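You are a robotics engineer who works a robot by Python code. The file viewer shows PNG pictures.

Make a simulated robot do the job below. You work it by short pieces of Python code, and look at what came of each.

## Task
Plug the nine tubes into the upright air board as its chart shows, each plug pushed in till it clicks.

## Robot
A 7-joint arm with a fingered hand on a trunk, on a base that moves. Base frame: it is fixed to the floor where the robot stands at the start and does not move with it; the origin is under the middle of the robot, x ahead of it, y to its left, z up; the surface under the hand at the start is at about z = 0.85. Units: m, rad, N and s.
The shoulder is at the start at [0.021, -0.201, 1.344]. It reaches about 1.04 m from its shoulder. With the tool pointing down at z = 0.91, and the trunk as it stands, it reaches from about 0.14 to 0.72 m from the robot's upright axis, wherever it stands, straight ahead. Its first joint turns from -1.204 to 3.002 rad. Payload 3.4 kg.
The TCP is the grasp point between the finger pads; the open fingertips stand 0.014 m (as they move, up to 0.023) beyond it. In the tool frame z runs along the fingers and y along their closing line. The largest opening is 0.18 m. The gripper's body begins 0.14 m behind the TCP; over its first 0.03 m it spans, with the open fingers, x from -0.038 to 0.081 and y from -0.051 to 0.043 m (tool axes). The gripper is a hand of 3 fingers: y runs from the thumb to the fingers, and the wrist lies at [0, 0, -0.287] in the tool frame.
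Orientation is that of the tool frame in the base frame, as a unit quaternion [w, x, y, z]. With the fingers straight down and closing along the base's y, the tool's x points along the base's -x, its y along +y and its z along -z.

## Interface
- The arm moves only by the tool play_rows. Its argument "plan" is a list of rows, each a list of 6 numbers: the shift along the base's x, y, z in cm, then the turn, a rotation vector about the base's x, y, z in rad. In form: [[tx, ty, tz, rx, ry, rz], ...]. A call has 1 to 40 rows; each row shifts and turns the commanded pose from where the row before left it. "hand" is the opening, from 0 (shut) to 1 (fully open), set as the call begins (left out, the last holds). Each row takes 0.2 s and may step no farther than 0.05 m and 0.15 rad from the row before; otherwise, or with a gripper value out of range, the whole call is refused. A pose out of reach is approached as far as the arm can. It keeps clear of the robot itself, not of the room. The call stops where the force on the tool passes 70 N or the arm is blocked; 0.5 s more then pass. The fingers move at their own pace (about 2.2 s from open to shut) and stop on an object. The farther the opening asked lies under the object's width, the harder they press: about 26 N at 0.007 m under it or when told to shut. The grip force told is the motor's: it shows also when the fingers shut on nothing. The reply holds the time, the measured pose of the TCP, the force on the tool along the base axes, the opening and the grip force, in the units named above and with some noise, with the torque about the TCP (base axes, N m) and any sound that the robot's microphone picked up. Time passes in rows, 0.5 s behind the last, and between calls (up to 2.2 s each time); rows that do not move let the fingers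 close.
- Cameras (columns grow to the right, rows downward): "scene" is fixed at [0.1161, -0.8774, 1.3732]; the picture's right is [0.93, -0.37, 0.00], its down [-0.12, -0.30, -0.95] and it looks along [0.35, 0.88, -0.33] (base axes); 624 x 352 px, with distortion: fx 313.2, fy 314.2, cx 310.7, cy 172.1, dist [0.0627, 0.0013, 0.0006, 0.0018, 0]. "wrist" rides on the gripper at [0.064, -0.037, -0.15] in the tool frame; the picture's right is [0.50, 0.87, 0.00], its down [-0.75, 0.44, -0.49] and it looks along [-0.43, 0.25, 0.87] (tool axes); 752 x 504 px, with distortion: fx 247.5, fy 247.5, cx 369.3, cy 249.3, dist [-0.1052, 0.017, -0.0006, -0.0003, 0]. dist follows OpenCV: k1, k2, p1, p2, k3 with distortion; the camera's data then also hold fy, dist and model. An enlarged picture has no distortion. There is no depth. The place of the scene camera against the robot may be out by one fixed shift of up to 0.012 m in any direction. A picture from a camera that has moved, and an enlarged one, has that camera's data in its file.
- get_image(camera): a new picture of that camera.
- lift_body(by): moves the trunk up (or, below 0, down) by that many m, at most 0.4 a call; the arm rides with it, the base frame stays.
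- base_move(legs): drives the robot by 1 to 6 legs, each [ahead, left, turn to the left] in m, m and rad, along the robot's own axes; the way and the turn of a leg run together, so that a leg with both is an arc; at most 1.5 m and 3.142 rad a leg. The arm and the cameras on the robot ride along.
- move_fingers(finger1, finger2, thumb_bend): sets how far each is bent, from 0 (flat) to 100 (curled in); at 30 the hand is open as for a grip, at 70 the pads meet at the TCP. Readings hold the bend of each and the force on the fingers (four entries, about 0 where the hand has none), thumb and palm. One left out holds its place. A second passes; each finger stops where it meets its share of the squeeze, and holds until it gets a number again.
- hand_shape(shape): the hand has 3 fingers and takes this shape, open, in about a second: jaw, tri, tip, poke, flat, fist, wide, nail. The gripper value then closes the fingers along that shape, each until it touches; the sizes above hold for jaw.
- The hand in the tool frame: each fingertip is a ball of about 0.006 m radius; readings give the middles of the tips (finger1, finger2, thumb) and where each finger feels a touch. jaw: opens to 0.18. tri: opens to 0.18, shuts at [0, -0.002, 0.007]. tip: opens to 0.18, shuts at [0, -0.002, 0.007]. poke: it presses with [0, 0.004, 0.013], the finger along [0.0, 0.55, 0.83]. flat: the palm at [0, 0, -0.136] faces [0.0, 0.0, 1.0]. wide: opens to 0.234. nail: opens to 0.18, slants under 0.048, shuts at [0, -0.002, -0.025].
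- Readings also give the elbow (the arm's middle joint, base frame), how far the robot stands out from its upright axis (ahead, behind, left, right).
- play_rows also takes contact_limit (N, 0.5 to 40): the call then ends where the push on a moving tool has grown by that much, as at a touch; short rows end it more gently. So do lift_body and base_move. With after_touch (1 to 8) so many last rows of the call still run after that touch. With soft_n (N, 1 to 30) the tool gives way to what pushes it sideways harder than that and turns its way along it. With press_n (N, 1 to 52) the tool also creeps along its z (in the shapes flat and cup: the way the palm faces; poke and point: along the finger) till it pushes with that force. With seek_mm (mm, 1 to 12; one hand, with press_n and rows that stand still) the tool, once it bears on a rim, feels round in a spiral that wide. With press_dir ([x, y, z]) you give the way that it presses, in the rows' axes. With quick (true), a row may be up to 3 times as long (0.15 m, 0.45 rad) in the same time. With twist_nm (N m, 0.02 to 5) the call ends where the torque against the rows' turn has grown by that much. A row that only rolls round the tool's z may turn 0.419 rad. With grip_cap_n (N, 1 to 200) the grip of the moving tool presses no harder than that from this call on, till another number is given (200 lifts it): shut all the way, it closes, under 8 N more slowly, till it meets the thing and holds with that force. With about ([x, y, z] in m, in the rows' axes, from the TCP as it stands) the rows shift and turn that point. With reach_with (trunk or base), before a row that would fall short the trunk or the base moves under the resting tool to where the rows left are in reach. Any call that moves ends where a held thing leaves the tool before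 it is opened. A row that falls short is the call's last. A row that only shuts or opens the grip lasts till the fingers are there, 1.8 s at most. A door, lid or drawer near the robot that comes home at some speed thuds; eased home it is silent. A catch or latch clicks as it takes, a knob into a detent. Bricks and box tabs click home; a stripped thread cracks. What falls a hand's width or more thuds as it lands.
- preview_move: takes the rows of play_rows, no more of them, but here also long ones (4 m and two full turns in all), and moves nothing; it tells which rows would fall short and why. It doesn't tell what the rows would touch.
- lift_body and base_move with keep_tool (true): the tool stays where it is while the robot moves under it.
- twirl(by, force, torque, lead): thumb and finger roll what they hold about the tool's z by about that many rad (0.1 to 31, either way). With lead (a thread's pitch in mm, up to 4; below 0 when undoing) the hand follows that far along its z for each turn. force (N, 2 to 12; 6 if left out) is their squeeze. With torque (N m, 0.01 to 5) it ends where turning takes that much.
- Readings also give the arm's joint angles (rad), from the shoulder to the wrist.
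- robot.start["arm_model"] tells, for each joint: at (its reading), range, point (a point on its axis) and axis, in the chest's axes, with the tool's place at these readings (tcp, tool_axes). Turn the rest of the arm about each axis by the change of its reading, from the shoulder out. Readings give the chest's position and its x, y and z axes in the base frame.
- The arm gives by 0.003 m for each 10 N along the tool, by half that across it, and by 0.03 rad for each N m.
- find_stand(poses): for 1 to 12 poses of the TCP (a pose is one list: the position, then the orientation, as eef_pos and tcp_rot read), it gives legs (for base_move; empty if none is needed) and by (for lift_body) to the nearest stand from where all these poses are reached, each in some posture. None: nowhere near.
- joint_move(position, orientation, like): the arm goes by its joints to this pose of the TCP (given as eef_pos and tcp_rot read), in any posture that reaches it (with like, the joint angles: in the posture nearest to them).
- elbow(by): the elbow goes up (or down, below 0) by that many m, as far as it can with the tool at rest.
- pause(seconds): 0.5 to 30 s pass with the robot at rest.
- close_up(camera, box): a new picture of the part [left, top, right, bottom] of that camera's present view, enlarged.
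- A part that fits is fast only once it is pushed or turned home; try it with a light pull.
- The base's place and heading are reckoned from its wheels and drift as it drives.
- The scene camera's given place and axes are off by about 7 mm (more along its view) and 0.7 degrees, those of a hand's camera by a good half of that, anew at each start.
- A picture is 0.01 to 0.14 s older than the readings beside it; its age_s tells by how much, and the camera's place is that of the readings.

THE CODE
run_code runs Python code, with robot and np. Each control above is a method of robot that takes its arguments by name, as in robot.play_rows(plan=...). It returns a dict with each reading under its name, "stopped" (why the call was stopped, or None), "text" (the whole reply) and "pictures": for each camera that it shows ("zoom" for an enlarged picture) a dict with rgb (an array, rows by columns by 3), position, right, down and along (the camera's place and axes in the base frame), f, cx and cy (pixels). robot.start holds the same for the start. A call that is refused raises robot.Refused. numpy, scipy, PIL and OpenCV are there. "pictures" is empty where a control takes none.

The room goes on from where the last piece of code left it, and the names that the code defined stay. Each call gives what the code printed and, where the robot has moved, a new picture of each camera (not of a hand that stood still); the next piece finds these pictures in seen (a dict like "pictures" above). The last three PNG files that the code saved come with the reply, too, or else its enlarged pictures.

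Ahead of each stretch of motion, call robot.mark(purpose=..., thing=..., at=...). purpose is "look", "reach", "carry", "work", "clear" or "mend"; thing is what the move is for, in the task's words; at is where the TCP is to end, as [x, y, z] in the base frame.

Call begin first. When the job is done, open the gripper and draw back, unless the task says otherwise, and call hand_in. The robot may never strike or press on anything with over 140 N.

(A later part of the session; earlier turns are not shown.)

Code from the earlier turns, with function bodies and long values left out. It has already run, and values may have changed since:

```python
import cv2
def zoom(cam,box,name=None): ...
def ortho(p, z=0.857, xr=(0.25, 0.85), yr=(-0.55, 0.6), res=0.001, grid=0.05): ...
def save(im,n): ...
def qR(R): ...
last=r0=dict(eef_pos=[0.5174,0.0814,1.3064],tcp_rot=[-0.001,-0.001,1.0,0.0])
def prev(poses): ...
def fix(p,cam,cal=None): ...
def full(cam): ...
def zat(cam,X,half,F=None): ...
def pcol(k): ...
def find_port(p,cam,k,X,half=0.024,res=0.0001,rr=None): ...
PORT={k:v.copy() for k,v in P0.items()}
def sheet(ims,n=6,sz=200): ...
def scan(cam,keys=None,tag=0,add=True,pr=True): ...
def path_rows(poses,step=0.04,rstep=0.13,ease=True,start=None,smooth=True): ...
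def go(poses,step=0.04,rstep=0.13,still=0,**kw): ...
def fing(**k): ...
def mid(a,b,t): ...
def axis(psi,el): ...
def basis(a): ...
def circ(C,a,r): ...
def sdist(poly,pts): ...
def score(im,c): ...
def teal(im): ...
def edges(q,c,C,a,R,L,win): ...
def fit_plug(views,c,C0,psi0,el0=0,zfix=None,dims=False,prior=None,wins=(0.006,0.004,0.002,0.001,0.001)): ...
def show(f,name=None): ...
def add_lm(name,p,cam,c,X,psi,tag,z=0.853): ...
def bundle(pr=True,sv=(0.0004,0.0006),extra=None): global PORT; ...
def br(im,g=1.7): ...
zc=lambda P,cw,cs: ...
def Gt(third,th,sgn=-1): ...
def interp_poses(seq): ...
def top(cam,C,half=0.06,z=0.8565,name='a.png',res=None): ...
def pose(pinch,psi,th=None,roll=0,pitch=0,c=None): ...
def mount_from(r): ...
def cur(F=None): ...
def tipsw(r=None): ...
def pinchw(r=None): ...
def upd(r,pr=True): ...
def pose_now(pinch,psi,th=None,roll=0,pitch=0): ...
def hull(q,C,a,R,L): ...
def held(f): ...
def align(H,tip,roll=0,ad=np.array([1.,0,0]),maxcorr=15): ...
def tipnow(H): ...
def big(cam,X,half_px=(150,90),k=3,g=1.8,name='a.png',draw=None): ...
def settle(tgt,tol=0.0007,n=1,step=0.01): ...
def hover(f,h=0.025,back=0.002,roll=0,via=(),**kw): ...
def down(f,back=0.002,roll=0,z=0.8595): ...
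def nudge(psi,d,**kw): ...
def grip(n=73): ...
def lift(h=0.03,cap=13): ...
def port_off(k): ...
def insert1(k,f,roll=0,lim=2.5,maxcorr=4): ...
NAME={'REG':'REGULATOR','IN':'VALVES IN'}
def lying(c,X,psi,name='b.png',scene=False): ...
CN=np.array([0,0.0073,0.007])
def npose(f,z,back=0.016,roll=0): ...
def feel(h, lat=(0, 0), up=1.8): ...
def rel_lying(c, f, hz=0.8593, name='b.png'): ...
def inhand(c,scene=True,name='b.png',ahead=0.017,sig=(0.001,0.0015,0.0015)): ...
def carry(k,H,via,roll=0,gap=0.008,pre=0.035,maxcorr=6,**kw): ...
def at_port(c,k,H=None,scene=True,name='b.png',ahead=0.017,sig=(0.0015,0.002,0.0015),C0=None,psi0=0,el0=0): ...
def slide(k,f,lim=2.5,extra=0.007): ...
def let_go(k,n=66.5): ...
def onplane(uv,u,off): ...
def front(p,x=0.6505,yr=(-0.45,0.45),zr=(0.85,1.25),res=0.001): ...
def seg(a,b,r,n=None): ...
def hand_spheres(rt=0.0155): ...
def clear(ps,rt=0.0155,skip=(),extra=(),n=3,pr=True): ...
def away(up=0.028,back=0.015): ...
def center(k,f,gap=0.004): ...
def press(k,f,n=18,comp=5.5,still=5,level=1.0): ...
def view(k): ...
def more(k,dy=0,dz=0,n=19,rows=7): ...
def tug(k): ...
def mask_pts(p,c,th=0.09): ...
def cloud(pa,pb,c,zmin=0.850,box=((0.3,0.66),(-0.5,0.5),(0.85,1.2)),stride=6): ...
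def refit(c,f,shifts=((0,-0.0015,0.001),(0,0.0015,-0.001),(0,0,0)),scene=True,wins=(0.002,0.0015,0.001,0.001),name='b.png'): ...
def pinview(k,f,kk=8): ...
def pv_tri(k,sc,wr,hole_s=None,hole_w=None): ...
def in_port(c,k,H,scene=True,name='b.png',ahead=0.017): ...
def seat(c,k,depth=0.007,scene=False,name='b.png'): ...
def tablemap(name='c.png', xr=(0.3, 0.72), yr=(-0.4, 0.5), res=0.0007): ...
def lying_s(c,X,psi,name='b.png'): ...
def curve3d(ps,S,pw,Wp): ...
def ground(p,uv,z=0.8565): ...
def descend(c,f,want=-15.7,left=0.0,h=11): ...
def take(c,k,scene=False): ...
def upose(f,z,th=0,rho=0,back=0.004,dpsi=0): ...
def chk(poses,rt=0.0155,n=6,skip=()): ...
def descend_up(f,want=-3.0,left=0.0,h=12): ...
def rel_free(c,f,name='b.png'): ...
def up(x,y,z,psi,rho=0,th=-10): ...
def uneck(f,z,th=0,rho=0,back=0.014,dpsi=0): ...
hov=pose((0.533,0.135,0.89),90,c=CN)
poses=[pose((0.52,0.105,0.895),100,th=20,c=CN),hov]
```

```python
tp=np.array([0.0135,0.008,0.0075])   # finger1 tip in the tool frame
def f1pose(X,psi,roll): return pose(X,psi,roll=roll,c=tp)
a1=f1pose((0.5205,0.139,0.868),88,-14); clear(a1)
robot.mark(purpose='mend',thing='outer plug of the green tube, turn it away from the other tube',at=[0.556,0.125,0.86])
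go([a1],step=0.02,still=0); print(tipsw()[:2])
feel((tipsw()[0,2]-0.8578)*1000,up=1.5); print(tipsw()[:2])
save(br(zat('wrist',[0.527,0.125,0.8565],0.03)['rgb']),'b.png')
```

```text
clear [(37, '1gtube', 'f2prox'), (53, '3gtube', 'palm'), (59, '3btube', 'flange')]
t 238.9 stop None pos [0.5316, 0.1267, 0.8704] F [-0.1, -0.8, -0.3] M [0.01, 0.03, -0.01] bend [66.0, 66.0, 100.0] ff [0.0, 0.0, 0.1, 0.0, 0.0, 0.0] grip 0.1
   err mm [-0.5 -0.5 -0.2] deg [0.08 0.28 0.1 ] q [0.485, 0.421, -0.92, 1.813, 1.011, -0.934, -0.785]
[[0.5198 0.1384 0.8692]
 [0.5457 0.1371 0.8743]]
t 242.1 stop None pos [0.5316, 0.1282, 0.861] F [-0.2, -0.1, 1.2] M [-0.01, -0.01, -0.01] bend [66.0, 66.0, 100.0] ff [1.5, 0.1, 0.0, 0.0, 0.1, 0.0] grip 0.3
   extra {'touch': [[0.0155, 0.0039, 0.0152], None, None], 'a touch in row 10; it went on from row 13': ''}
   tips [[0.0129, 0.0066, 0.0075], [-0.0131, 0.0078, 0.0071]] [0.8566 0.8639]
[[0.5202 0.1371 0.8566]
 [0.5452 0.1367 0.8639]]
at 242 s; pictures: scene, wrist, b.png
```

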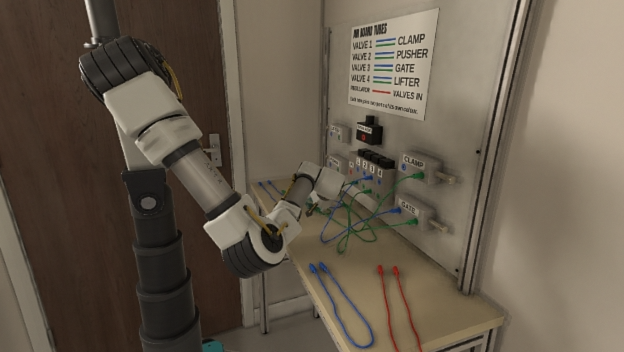

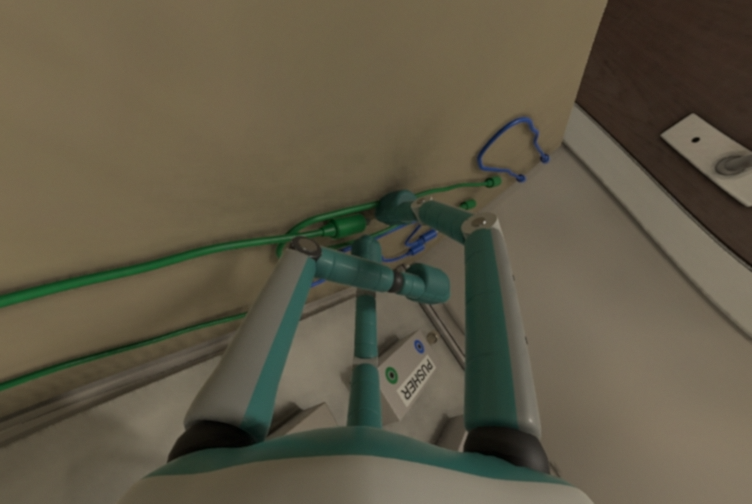

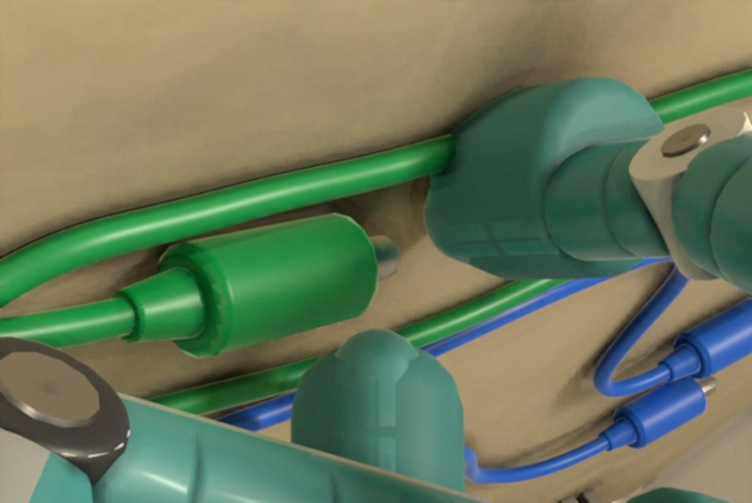

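```python
rows=[[0,0,0.13,0,0,0],[0,-0.45,0,0,0,0],[0.05,-0.4,0,0,0,0]]+[[0.5,0,0,0,0,0]]*5+[[0]*6]
upd(robot.play_rows(plan=rows)); print(tipsw()[:2])
top('wrist',(0.545,0.11),half=0.05,z=0.8525,name='a.png')
f=lying('g',(0.548,0.110),82,scene=False)
```

```text
t 244.1 stop None pos [0.5574, 0.1177, 0.8616] F [-0.4, -0.4, 0.8] M [0.0, -0.03, -0.03] bend [66.0, 66.0, 100.0] ff [0.0, 0.0, 0.0, 0.0, 0.1, 0.0] grip 0.0
[[0.5453 0.1295 0.8593]
 [0.5709 0.1283 0.8667]]
C [0.5521 0.1114 0.8565] psi 87.6 el -0.1 R 6.39 L 24.00 n [94] inl 74 sd [0.05 0.1  0.02] [0.3 0.1]
pinch rel to plug [17.7 -5.2  6.5]
at 244 s; pictures: scene, wrist, a.png, b.png
```

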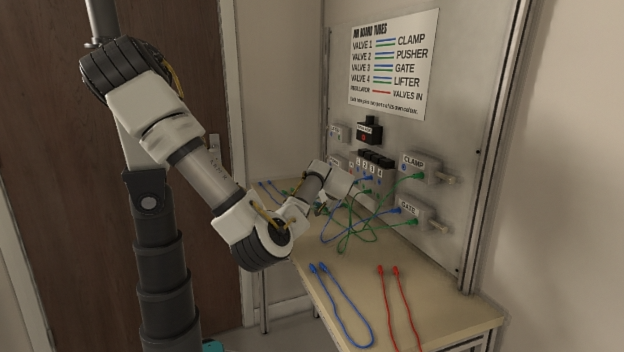

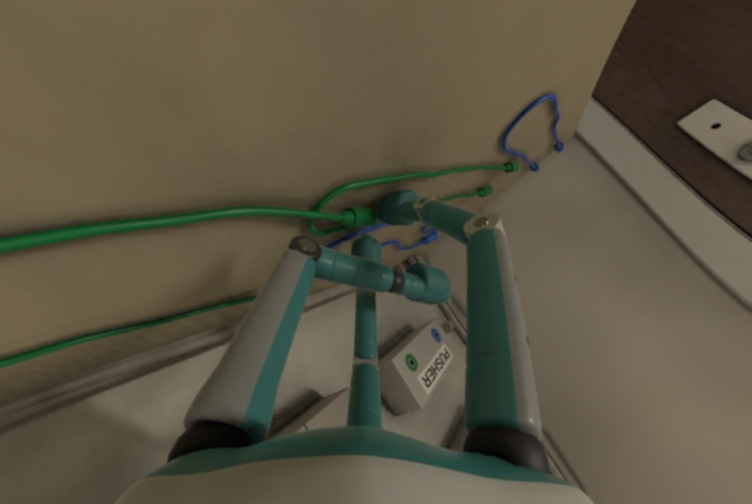

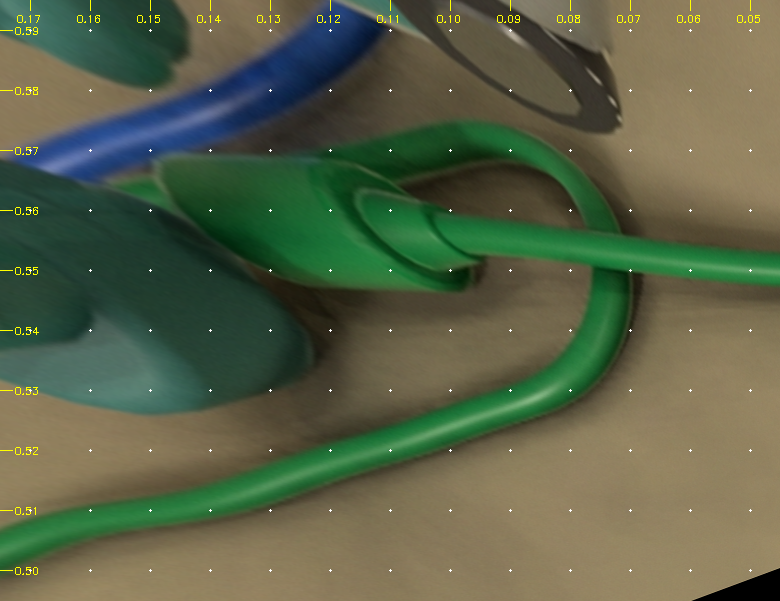

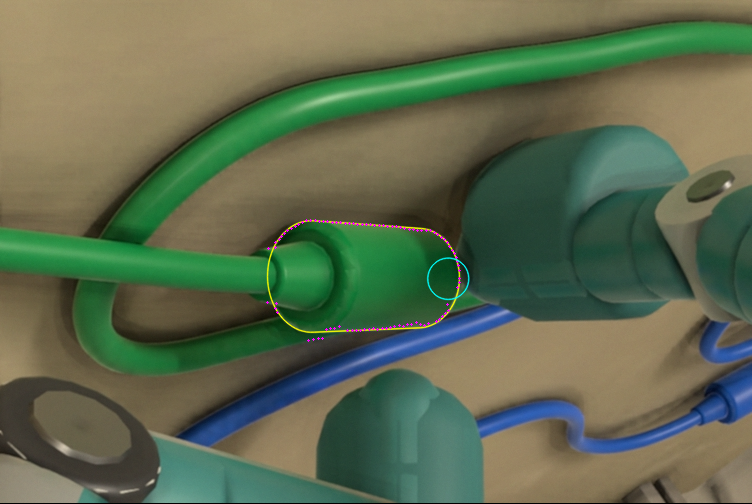

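```python
robot.mark(purpose='reach',thing='outer plug of the green tube',at=[0.55,0.095,0.86])
p,R=cur()
G=f['C']-axis(np.radians(f['psi']),0)*0.0158+[-0.002,0,0]; G[2]=0.873
t=pose(G,84,roll=-2,c=CN); clear(pose((G[0],G[1],0.859),84,roll=-2,c=CN))
go([(p+[-0.002,0,0.011],R),t],step=0.015,still=1)
f=lying('g',f['C'],f['psi'],scene=False)
top('wrist',(0.545,0.10),half=0.05,z=0.8525,name='a.png');
```

```text
clear [(15, '3gtube', 'palm'), (27, '1gtube', 'f2prox'), (34, '3btube', 'flange')]
t 245.6 stop None pos [0.5484, 0.0863, 0.8719] F [0.7, -0.5, 0.5] M [-0.06, 0.01, 0.01] bend [66.0, 66.0, 100.0] ff [0.0, 0.0, 0.0, 0.1, 0.0, 0.0] grip 0.1
   err mm [ 0.4  0.3 -0.4] deg [ 0.03 -0.23 -0.01] q [0.541, 0.461, -0.86, 1.745, 1.21, -1.025, -0.726]
C [0.5501 0.1107 0.8565] psi 89.8 el -0.0 R 6.40 L 24.00 n [64] inl 43 sd [0.05 0.11 0.02] [0.4 0.1]
pinch rel to plug [-14.2   0.4  15.9]
at 246 s; pictures: scene, wrist, b.png, a.png
```

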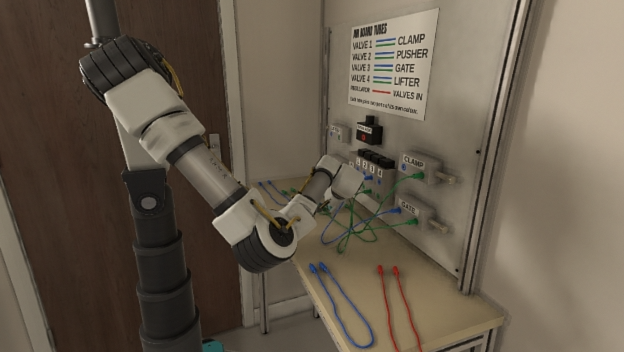

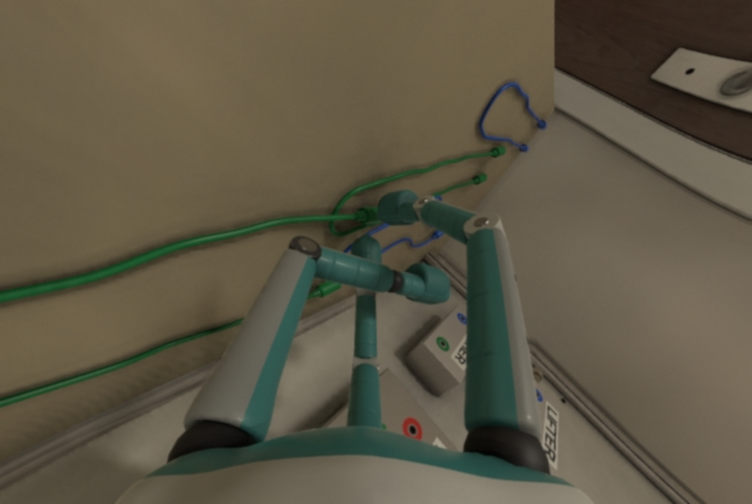

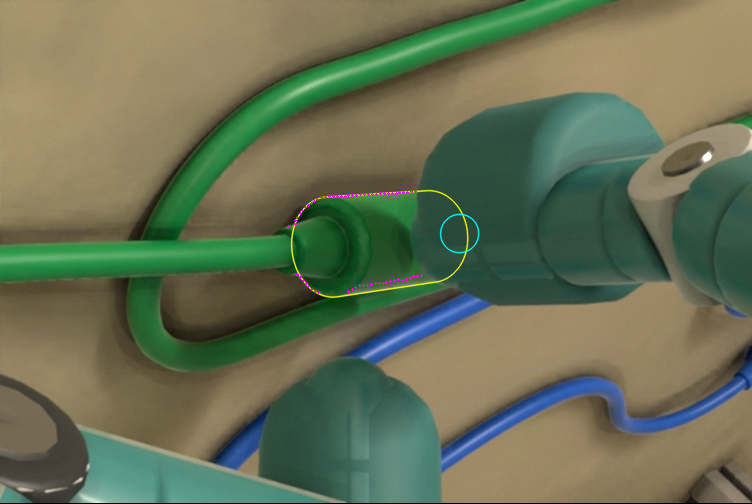

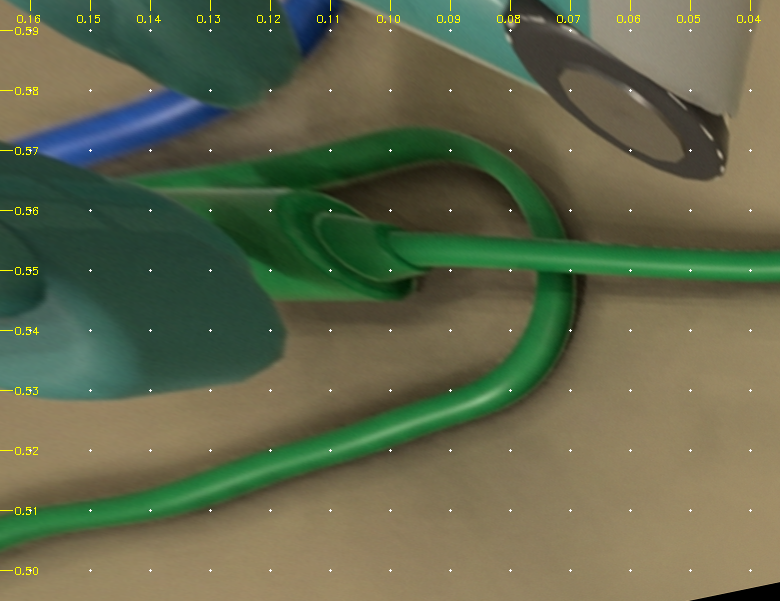

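```python
upd(robot.play_rows(plan=[[-0.04,-0.12,-0.4,0,0,0.04]]))
feel(10.5)
e=rel_lying('g',f)
```

```text
t 246.2 stop None pos [0.5478, 0.0845, 0.8672] F [-0.7, -0.2, 0.6] M [0.0, -0.02, -0.09] bend [66.0, 66.0, 100.0] ff [0.0, 0.0, 0.0, 0.0, 0.0, 0.0] grip 0.0
t 249.4 stop None pos [0.5475, 0.0849, 0.8568] F [0.6, -0.5, 0.7] M [-0.03, -0.01, -0.03] bend [65.0, 66.0, 100.0] ff [0.2, 0.1, 0.1, 0.1, 0.0, 0.0] grip 0.3
   extra {'a touch in row 9; it went on from row 13': ''}
   tips [[0.0151, 0.0072, 0.0082], [-0.0131, 0.0078, 0.0071]] [0.8575 0.8597]
C [0.5505 0.1125 0.8558] psi 85.0 el 0.0 R 6.40 L 24.00 n [60] inl 29 sd [0.07 0.13 0.02] [0.5 0.1]
   pinch rel to plug [-17.9   2.7   2.8] yaw diff 1.5
at 249 s; pictures: scene, wrist, b.png
```

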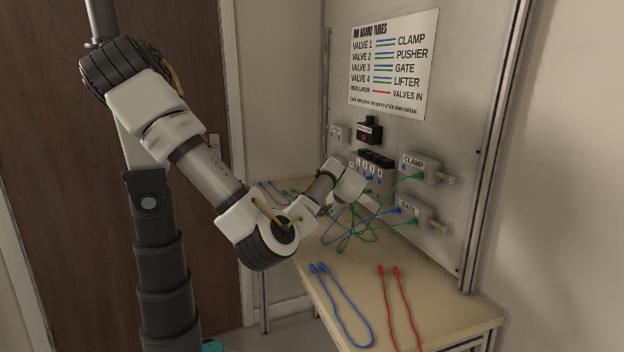

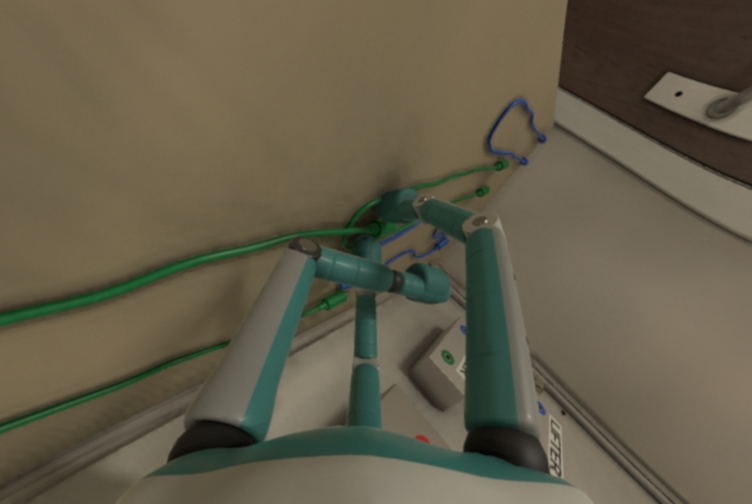

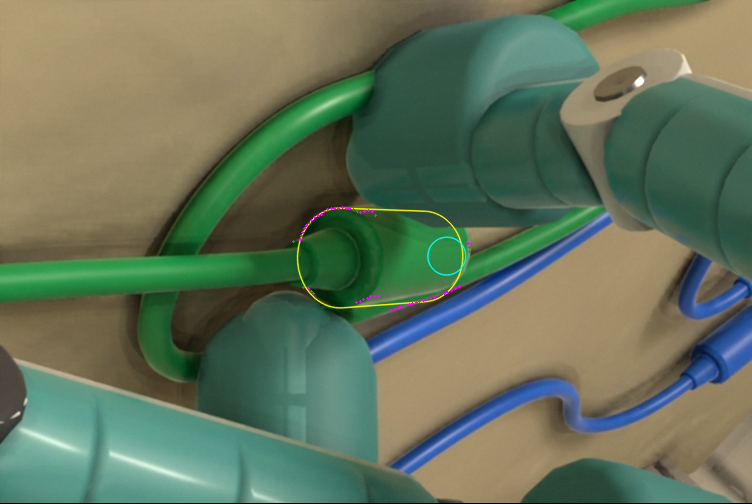

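```python
nudge(87,[1.3,-1.5,0.2])
k='2g'
f=take('g',k); H=f['H']
fish=[pose((0.50,0.19,0.92),93),pose((0.465,0.30,1.02),95,th=60),pose((0.45,0.28,1.22),90,th=75),pose((0.42,0.14,1.33),90,th=80)]
back=[pose((0.44,0.08,1.16),75,th=62),pose((0.52,0.02,1.02),25,th=50),align(H,PORT[k]-[0.035,0,0],-15,maxcorr=5)]
print(prev(fish+back)['text'])
for r_ in (0,-10,-15,-20,-25):
    print(r_,end=''); st=align(H,PORT[k]+[0.013,0,0.003],r_,maxcorr=5); clear(st,rt=0.0095,n=5)
```

```text
t 250.0 stop None pos [0.5493, 0.0848, 0.8585] F [-1.3, 0.1, 0.4] M [0.02, -0.05, -0.04] bend [66.0, 66.0, 100.0] ff [0.0, 0.0, 0.0, 0.0, 0.0, 0.0] grip 0.1
t 250.8 stop None pos [0.5495, 0.0862, 0.8587] F [0.01, -0.03, 0.89] M [0.0, -0.03, -0.02] bend [69.0, 69.0, 100.0] ff [5.2, 5.2, 0.0, 0.0, 0.0, 0.0] grip 5.4
   extra {'touch': [[0.007, 0.0045, 0.0119], [-0.0059, 0.0039, 0.0122], None]}
   tips [[0.0085, 0.0032, 0.0061], [-0.0073, 0.0015, 0.0065]] [0.8572 0.8563]
t 252.1 stop None pos [0.5499, 0.0864, 0.8829] F [0.3, -0.1, -0.8] M [0.06, 0.0, -0.09] bend [69.0, 70.0, 100.0] ff [4.7, 4.7, 0.0, 0.1, 0.0, 0.1] grip 5.0
   extra {'touch': [[0.0063, 0.0049, 0.0123], [-0.0043, 0.0036, 0.0119], None]}
   tips [[0.0084, 0.0022, 0.0058], [-0.0073, 0.0015, 0.0065]]
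C [0.5503 0.1081 0.8811] psi 91.3 el 4.9 R 6.40 L 24.00 n [35] inl 31 sd [0.52 1.   0.46] [1.  0.8]
   neck rel to pinch mm [-0.4 -0.1 -1.9] yaw 4.7 pitch 4.9
every row is in reach
fingertips at the last pose, as now bent (base frame): [[0.576, 0.007, 0.972], [0.575, -0.01, 0.977], [0.58, 0.015, 1.04]]
0   clear [(-3, '3btube', 'f2mid'), (8, '3bplug', 'f2mid'), (10, 'valve', 'thtip'), (14, '3gplug', 'f2thim'), (15, '1gplug', 'f1thim')]
-10   clear [(7, '3btube', 'f2mid'), (10, 'valve', 'thtip'), (11, '1gplug', 'f1thim'), (11, '3bplug', 'f2mid'), (14, '1gtube', 'f1thim')]
-15   clear [(9, '1gplug', 'f1thim'), (10, 'valve', 'thtip'), (11, '3btube', 'f2mid'), (12, '1gtube', 'f1thim'), (13, '3bplug', 'f2mid')]
-20   clear [(7, '1gplug', 'f1thim'), (10, 'valve', 'thtip'), (11, '1gtube', 'f1thim'), (16, '3bplug', 'f2mid'), (16, '3btube', 'f2mid')]
-25   clear [(6, '1gplug', 'f1thim'), (9, '1gtube', 'f1thim'), (10, 'valve', 'thtip'), (19, '3bplug', 'f2mid'), (19, '3btube', 'f2mid')]
at 252 s; pictures: scene, wrist, b.png
```

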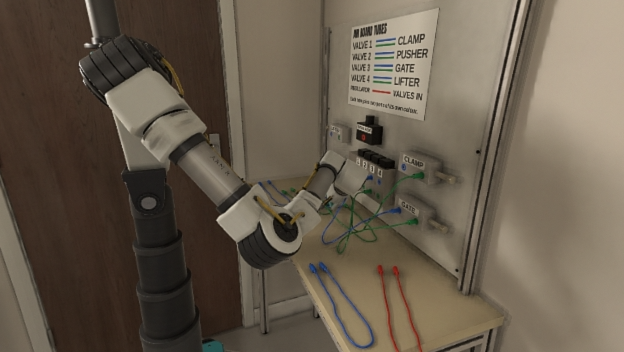

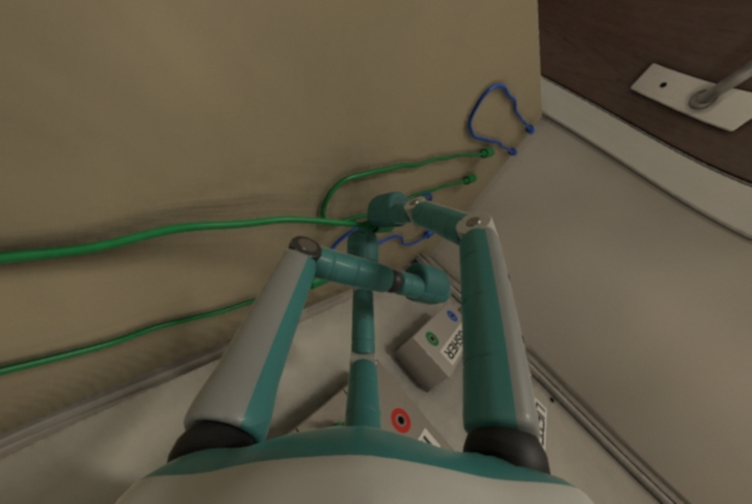

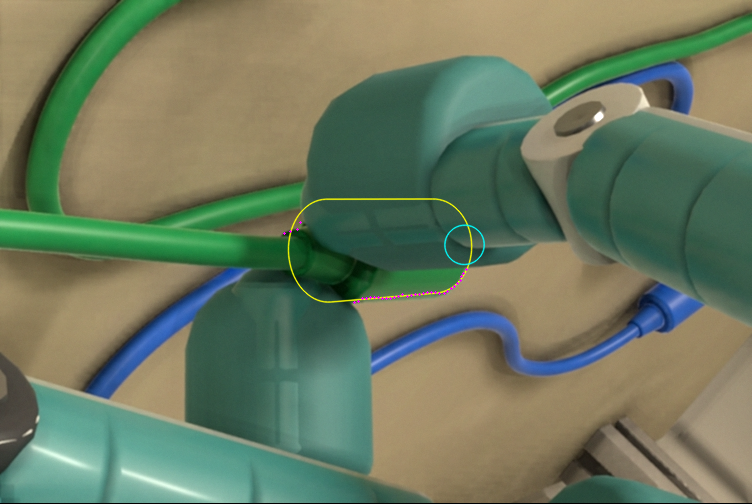

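```python
grip(73)
robot.mark(purpose='carry',thing='green tube, drawn out from under the valve block on the way to VALVE 2 green',at=[0.42,0.14,1.33])
go(fish[:3],step=0.032,still=1); print(last['fingertips'],last['elbow'])
a=zoom('scene',[230,90,420,270]); save(cv2.resize(br(a['rgb'],1.5),None,fx=2.2,fy=2.2,interpolation=cv2.INTER_CUBIC),'a.png')
save(br(zat('wrist',pinchw(),0.03)['rgb']),'b.png')
```

```text
t 253.0 stop None pos [0.55, 0.0863, 0.8828] F [-0.24, 0.05, -0.44] M [0.08, -0.02, -0.04] bend [68.0, 69.0, 100.0] ff [6.6, 6.6, 0.1, 0.0, 0.0, 0.1] grip 5.9
   extra {'touch': [[0.0047, 0.0087, 0.0117], [-0.0061, 0.0057, 0.0132], None]}
   tips [[0.0075, 0.0064, 0.0058], [-0.0073, 0.0015, 0.0065]] [0.8849 0.8813]
t 256.7 stop None pos [0.4473, 0.2708, 1.215] F [-0.3, 0.3, -0.9] M [0.03, 0.0, -0.02] bend [68.0, 70.0, 100.0] ff [6.7, 6.4, 0.1, 0.1, 0.0, 0.1] grip 7.0
   extra {'touch': [[0.0059, 0.007, 0.0111], [-0.0047, 0.0044, 0.0123], None]}
   err mm [-1.7 -0.2 -0.4] deg [-0.21  0.37 -0.01] q [0.698, 0.175, -0.771, 2.136, 1.189, -1.093, -0.215]
[[0.0089, 0.0057, 0.006], [-0.0073, 0.0015, 0.0065], [0.0002, 0.054, -0.0384]] [0.2856, -0.2456, 1.0657]
at 257 s; pictures: scene, wrist, a.png, b.png
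```

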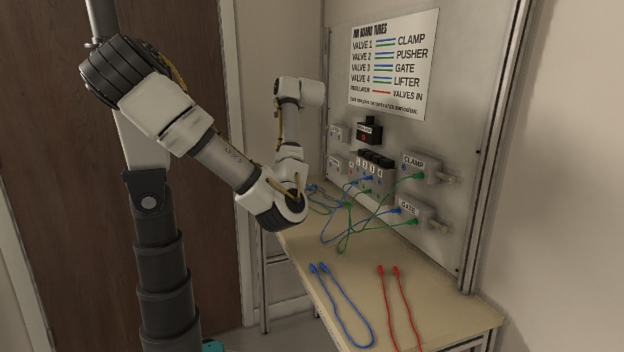

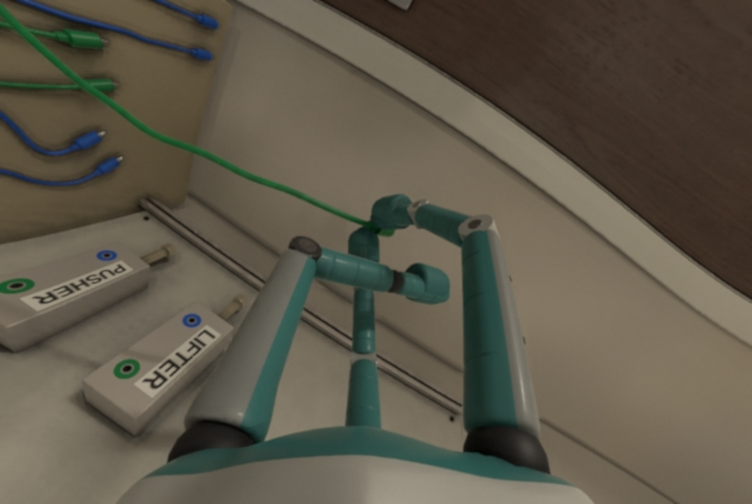

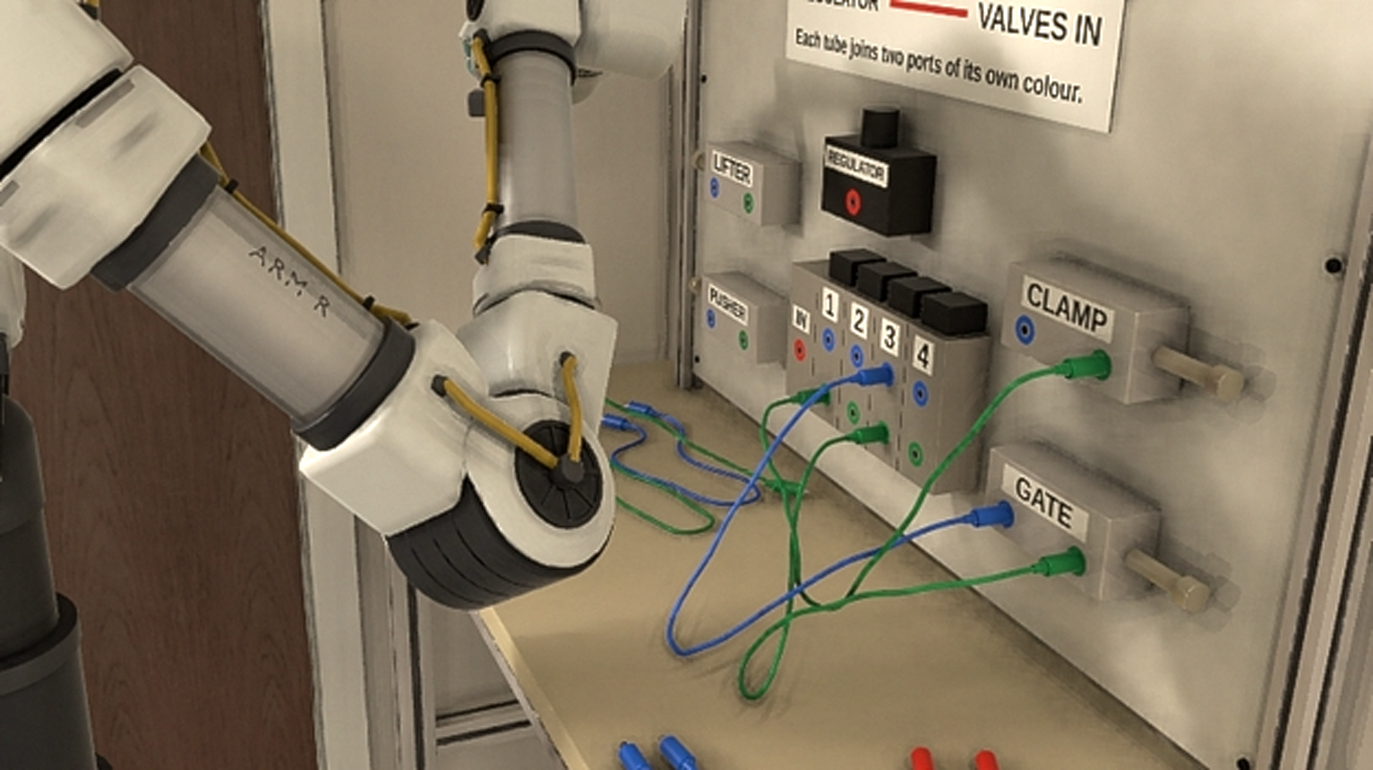

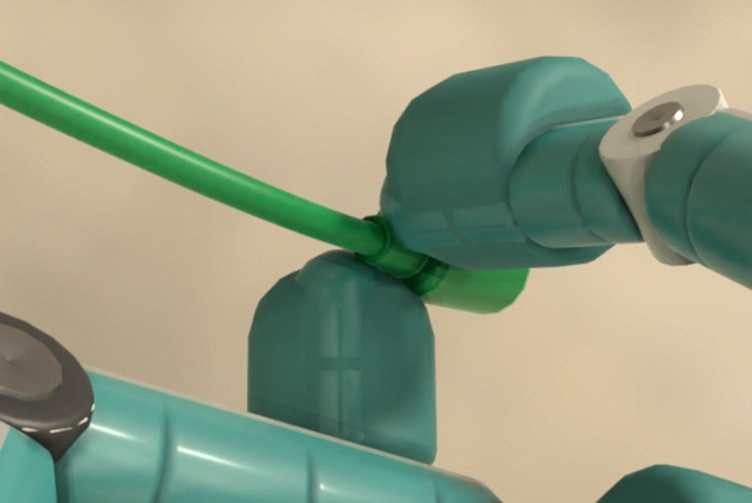

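```python
a=zat('scene',[0.62,0.13,0.87],0.08); save(cv2.resize(br(a['rgb'],1.6),None,fx=2.2,fy=2.2,interpolation=cv2.INTER_CUBIC),'a.png')
LY2={}
for nm,c,X,ps in (('B3a','b',(0.568,0.320),121),('B3b','b',(0.605,0.344),120),('G4a','g',(0.458,0.317),108),('G4b','g',(0.5,0.33),104),('B4a','b',(0.39,0.445),90),('B4b','b',(0.431,0.45),90)):
    try:
        Xp=np.array([X[0],X[1],0.8565]); g=fit_plug([(zat('wrist',Xp,0.03),'wrist')],c,Xp,ps,zfix=0.8565); print(nm,end=' '); show(g); LY2[nm]=g
    except Exception as ex: print(nm,ex)
p=fix(zoom('wrist',[0,0,260,200]),'wrist'); p['rgb']=br(p['rgb'],1.5)
save(ortho(p,z=0.855,xr=(0.35,0.70),yr=(0.15,0.52),res=0.0005),'b.png')
```

```text
B3a C [0.5711 0.3218 0.8565] psi 123.3 el 0.0 R 6.39 L 24.00 n [105] inl 102 sd [0.02 0.03 0.02] [0.2 0.1]
B3b C [0.6079 0.3459 0.8565] psi 123.2 el 0.0 R 6.38 L 24.00 n [106] inl 103 sd [0.03 0.03 0.02] [0.2 0.1]
G4a C [0.4612 0.3191 0.8565] psi 107.2 el 0.0 R 6.39 L 24.00 n [107] inl 103 sd [0.02 0.04 0.02] [0.2 0.1]
G4b C [0.5032 0.332  0.8565] psi 107.1 el -0.0 R 6.39 L 24.00 n [79] inl 78 sd [0.02 0.04 0.02] [0.2 0.1]
B4a C [0.3869 0.4549 0.8565] psi 95.6 el 0.1 R 6.40 L 24.00 n [110] inl 107 sd [0.02 0.05 0.02] [0.1 0.1]
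B4b C [0.4306 0.4592 0.8565] psi 95.6 el 0.0 R 6.39 L 24.00 n [110] inl 107 sd [0.02 0.05 0.02] [0.2 0.1]
at 257 s; pictures: a.png, b.png
```

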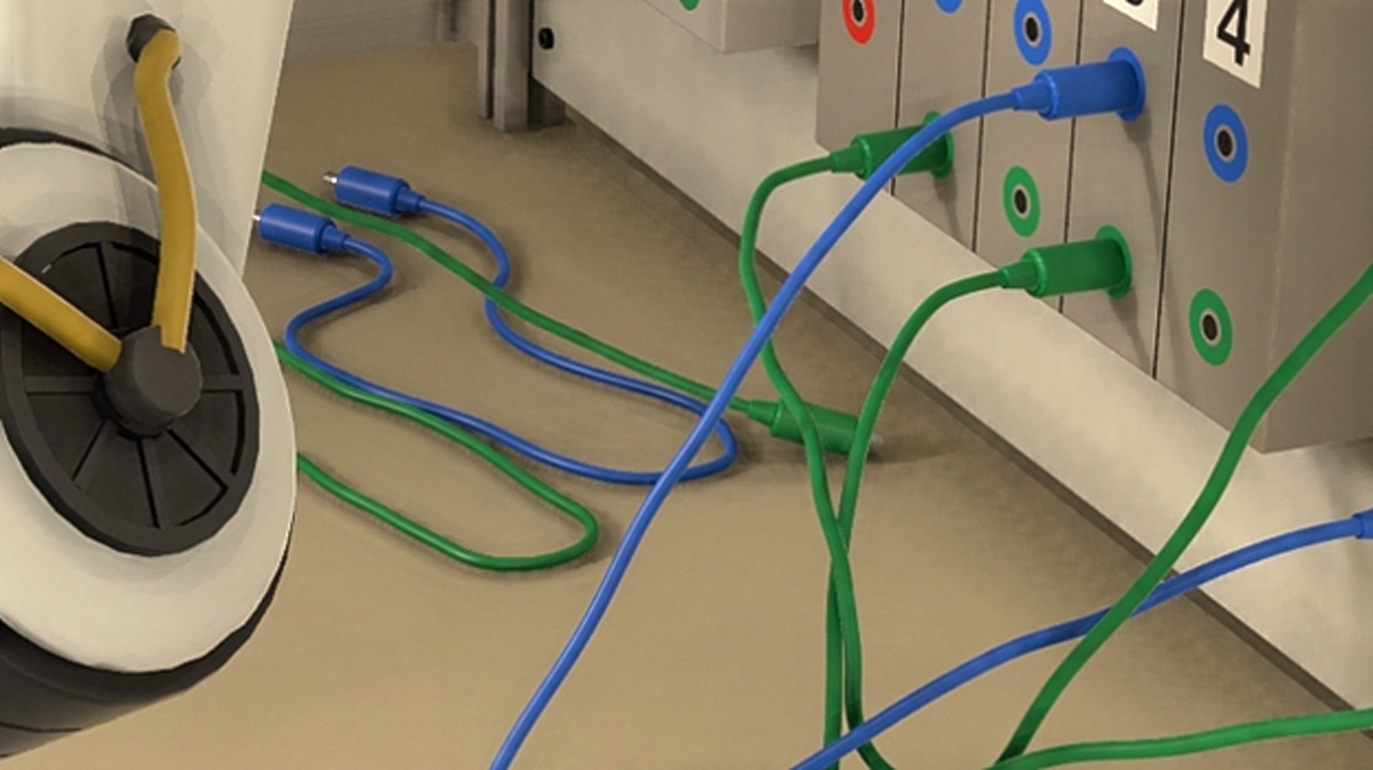

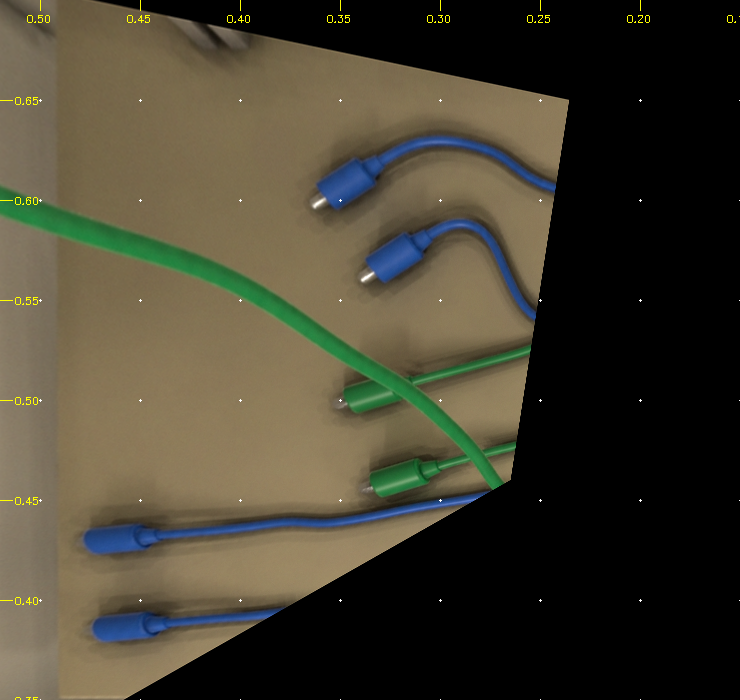

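```python
print(prev([pose((0.46,0.08,0.86),0)])['text'][:200]); print(prev([pose((0.44,0.08,0.86),45)])['text'][:200])
fish2=[pose((0.44,0.24,1.30),90,th=78),pose((0.405,0.18,1.365),90,th=80),pose((0.385,0.10,1.36),88,th=80)]
t=prev(fish2+[pose((0.39,0.04,1.24),80,th=70),pose((0.45,0.01,1.10),55,th=55),pose((0.52,0.005,1.01),20,th=50)])['text']; print(t)
if 'every row' in t:
    go(fish2,step=0.025,still=2); print(last['fingertips'],last['elbow'])
    a=zoom('scene',[230,90,420,270]); save(cv2.resize(br(a['rgb'],1.5),None,fx=2.2,fy=2.2,interpolation=cv2.INTER_CUBIC),'a.png')
    save(br(zat('wrist',pinchw(),0.03)['rgb']),'b.png')
```

```text
every row is in reach
fingertips at the last pose, as now bent (base frame): [[0.458, 0.09, 0.861], [0.455, 0.073, 0.858], [0.455, 0.081, 0.926]]
every row is in reach
fingertips at the last pose, as now bent (base frame): [[0.432, 0.086, 0.861], [0.442, 0.072, 0.858], [0.436, 0.078, 0.926]]
every row is in reach
fingertips at the last pose, as now bent (base frame): [[0.515, 0.014, 1.011], [0.518, -0.003, 1.008], [0.516, 0.004, 1.076]]
t 260.5 stop None pos [0.384, 0.0922, 1.355] F [-0.26, -0.36, -0.15] M [0.01, -0.05, -0.03] bend [68.0, 70.0, 100.0] ff [6.7, 6.5, 0.1, 0.0, 0.1, 0.0] grip 6.6
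   extra {'touch': [[0.0055, 0.0066, 0.0119], [-0.0052, 0.0049, 0.0127], None]}
   err mm [-0.4  0.1  1.1] deg [ 0.02 -0.13  0.53] q [0.709, 0.449, -0.288, 2.508, 1.599, -1.223, 0.002]
[[0.0091, 0.0055, 0.0065], [-0.0075, 0.0024, 0.0061], [0.0002, 0.054, -0.0384]] [0.2714, -0.3603, 1.0967]
at 262 s; pictures: scene, wrist, a.png, b.png
```

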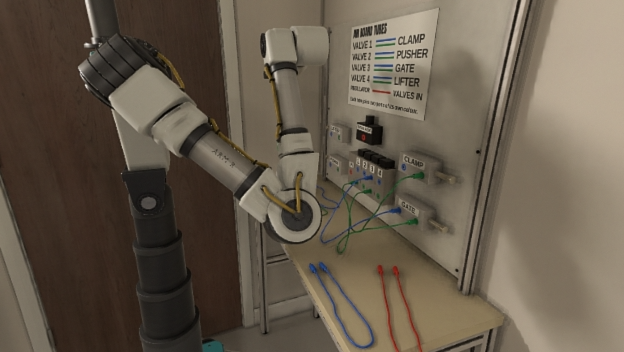

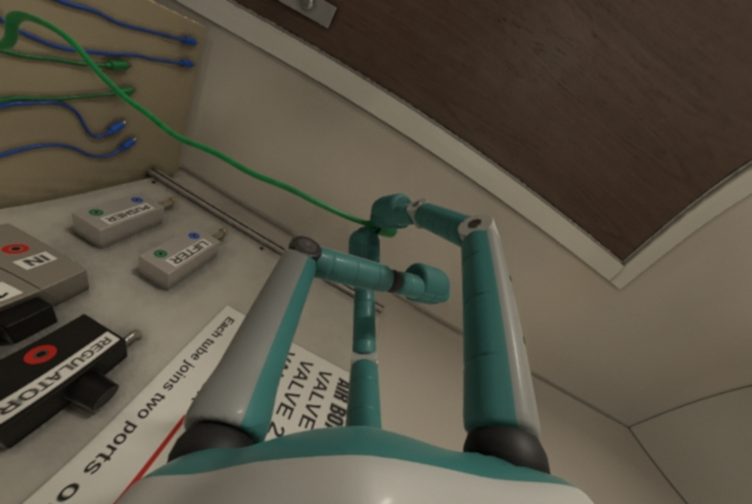

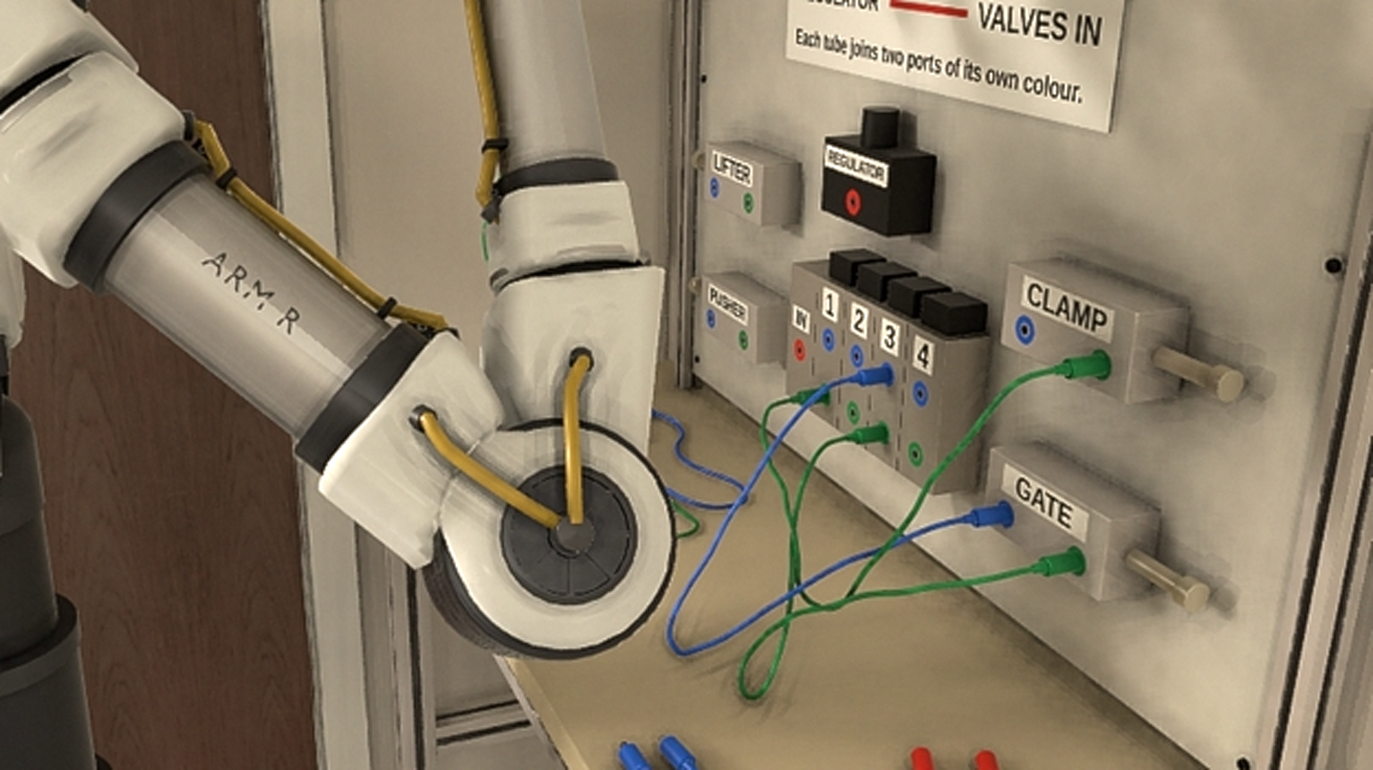

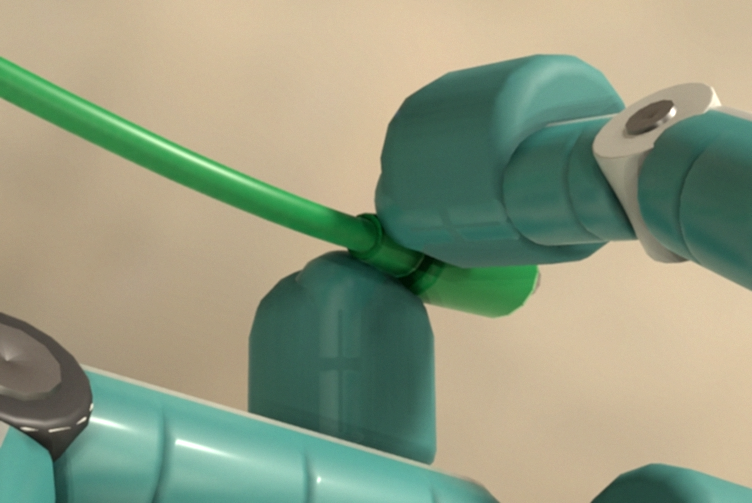

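```python
Wf=fix(full('wrist'),'wrist')
z=zoom('wrist',[0,0,150,100]); save(cv2.resize(br(z['rgb'],1.5),None,fx=1.5,fy=1.5),'a.png')
for uv in [(100,65),(50,25),(15,17),(12,35),(0,50),(0,20),(0,80)]:
    print(uv,[ground(Wf,uv,zz).round(3).tolist() for zz in (0.857,0.95,1.05,1.15)])
print(Wf['position'])
```

```text
(100, 65) [[0.467, 0.293, 0.857], [0.439, 0.225, 0.95], [0.408, 0.153, 1.05], [0.378, 0.08, 1.15]]
(50, 25) [[0.434, 0.242, 0.857], [0.412, 0.184, 0.95], [0.388, 0.122, 1.05], [0.364, 0.06, 1.15]]
(15, 17) [[0.44, 0.217, 0.857], [0.417, 0.164, 0.95], [0.392, 0.106, 1.05], [0.367, 0.049, 1.15]]
(12, 35) [[0.46, 0.21, 0.857], [0.433, 0.158, 0.95], [0.404, 0.102, 1.05], [0.375, 0.047, 1.15]]
(0, 50) [[0.48, 0.198, 0.857], [0.45, 0.149, 0.95], [0.416, 0.095, 1.05], [0.383, 0.042, 1.15]]
(0, 20) [[0.449, 0.206, 0.857], [0.424, 0.155, 0.95], [0.397, 0.1, 1.05], [0.37, 0.045, 1.15]]
(0, 80) [[0.515, 0.19, 0.857], [0.477, 0.142, 0.95], [0.437, 0.09, 1.05], [0.397, 0.039, 1.15]]
[ 0.3168 -0.0644  1.349 ]
at 262 s; pictures: a.png
```

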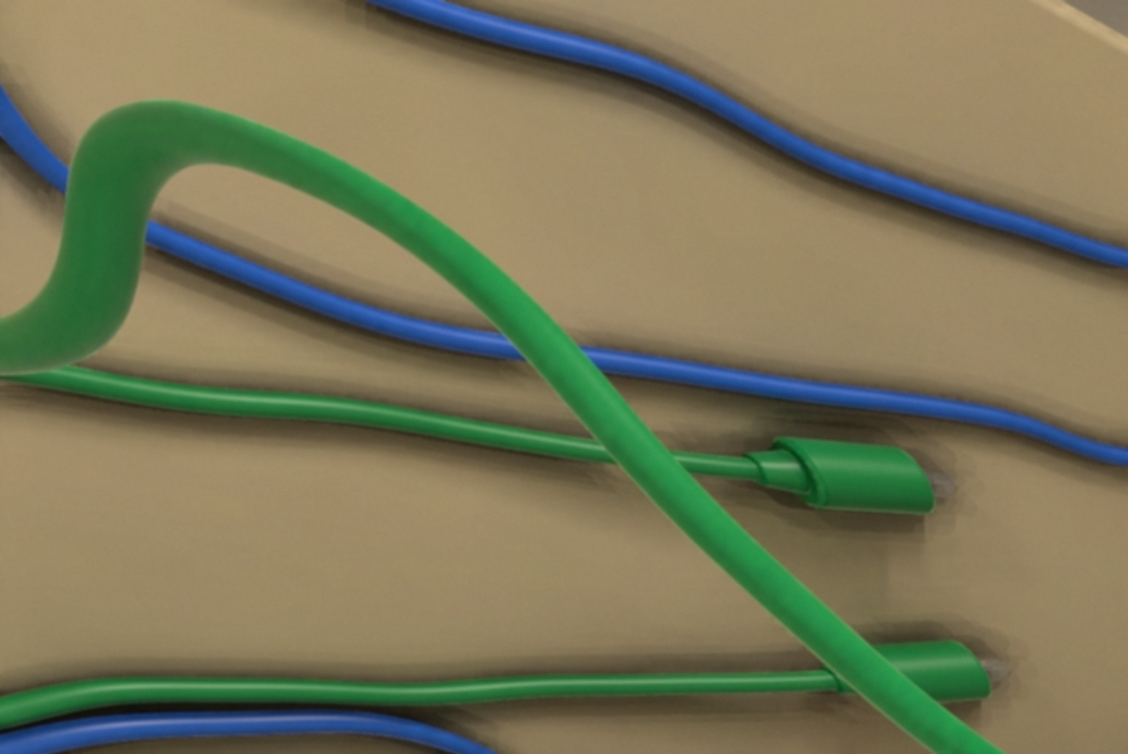

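```python
robot.mark(purpose='carry',thing='green tube plug to port '+NAME[k],at=[0.61,0.0,0.974])
poses=[pose((0.395,0.075,1.32),85,th=74),pose((0.41,0.02,1.24),70,th=60)]
t=prev(poses+[pose((0.46,0.0,1.10),45,th=52),pose((0.52,0.005,1.01),15,th=50)])['text']; print(t)
if 'every row' in t:
    go(poses,step=0.025,still=1); print(last['fingertips'],last['elbow'])
    a=zoom('scene',[230,90,420,270]); save(cv2.resize(br(a['rgb'],1.5),None,fx=2.2,fy=2.2,interpolation=cv2.INTER_CUBIC),'a.png')
    z=zoom('wrist',[0,0,330,220]); save(cv2.resize(br(z['rgb'],1.5),None,fx=1.5,fy=1.5),'b.png')
```

```text
would fall short: row 2, 3, 4 (row 2: joint 4, 5 at its end (1 is at the shoulder); short by 0.031 m and 0.122 rad; another posture of the arm reaches the last pose; with reach_with the robot looks for a place from which the rows are in reach)
fingertips at the last pose, as now bent (base frame): [[0.513, 0.013, 1.009], [0.516, -0.004, 1.008], [0.514, 0.004, 1.075]]
at 262 s; pictures: scene, wrist
```

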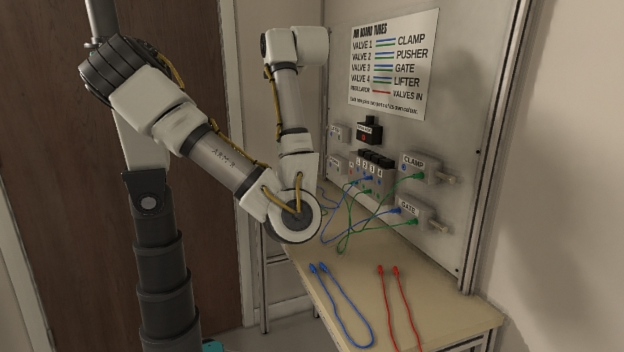

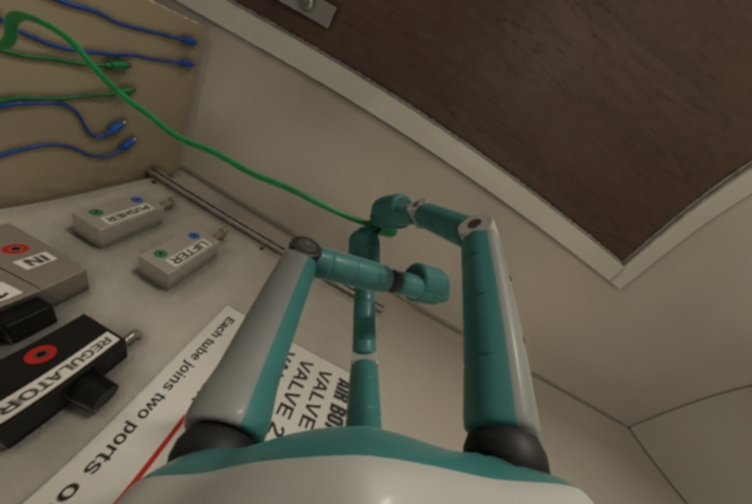

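```python
poses=[pose((0.40,0.05,1.25),84,th=70),pose((0.44,0.015,1.13),68,th=57)]
t=prev(poses+[pose((0.52,0.005,1.02),25,th=50),align(H,PORT[k]-[0.035,0,0],-10,maxcorr=5)])['text']; print(t)
if 'every row' in t:
    go(poses,step=0.025,still=1); print(last['fingertips'],last['elbow'])
    a=zoom('scene',[230,90,420,270]); save(cv2.resize(br(a['rgb'],1.5),None,fx=2.2,fy=2.2,interpolation=cv2.INTER_CUBIC),'a.png')
    z=zoom('wrist',[0,0,330,220]); save(cv2.resize(br(z['rgb'],1.5),None,fx=1.5,fy=1.5),'b.png')
```

```text
would fall short: row 3, 4 (row 3: joint 3, 5 at its end (1 is at the shoulder); short by 0.131 m and 0.768 rad; another posture of the arm reaches the last pose; with reach_with the robot looks for a place from which the rows are in reach)
fingertips at the last pose, as now bent (base frame): [[0.577, 0.007, 0.976], [0.574, -0.01, 0.977], [0.578, 0.009, 1.042]]
at 262 s; pictures: scene, wrist
```

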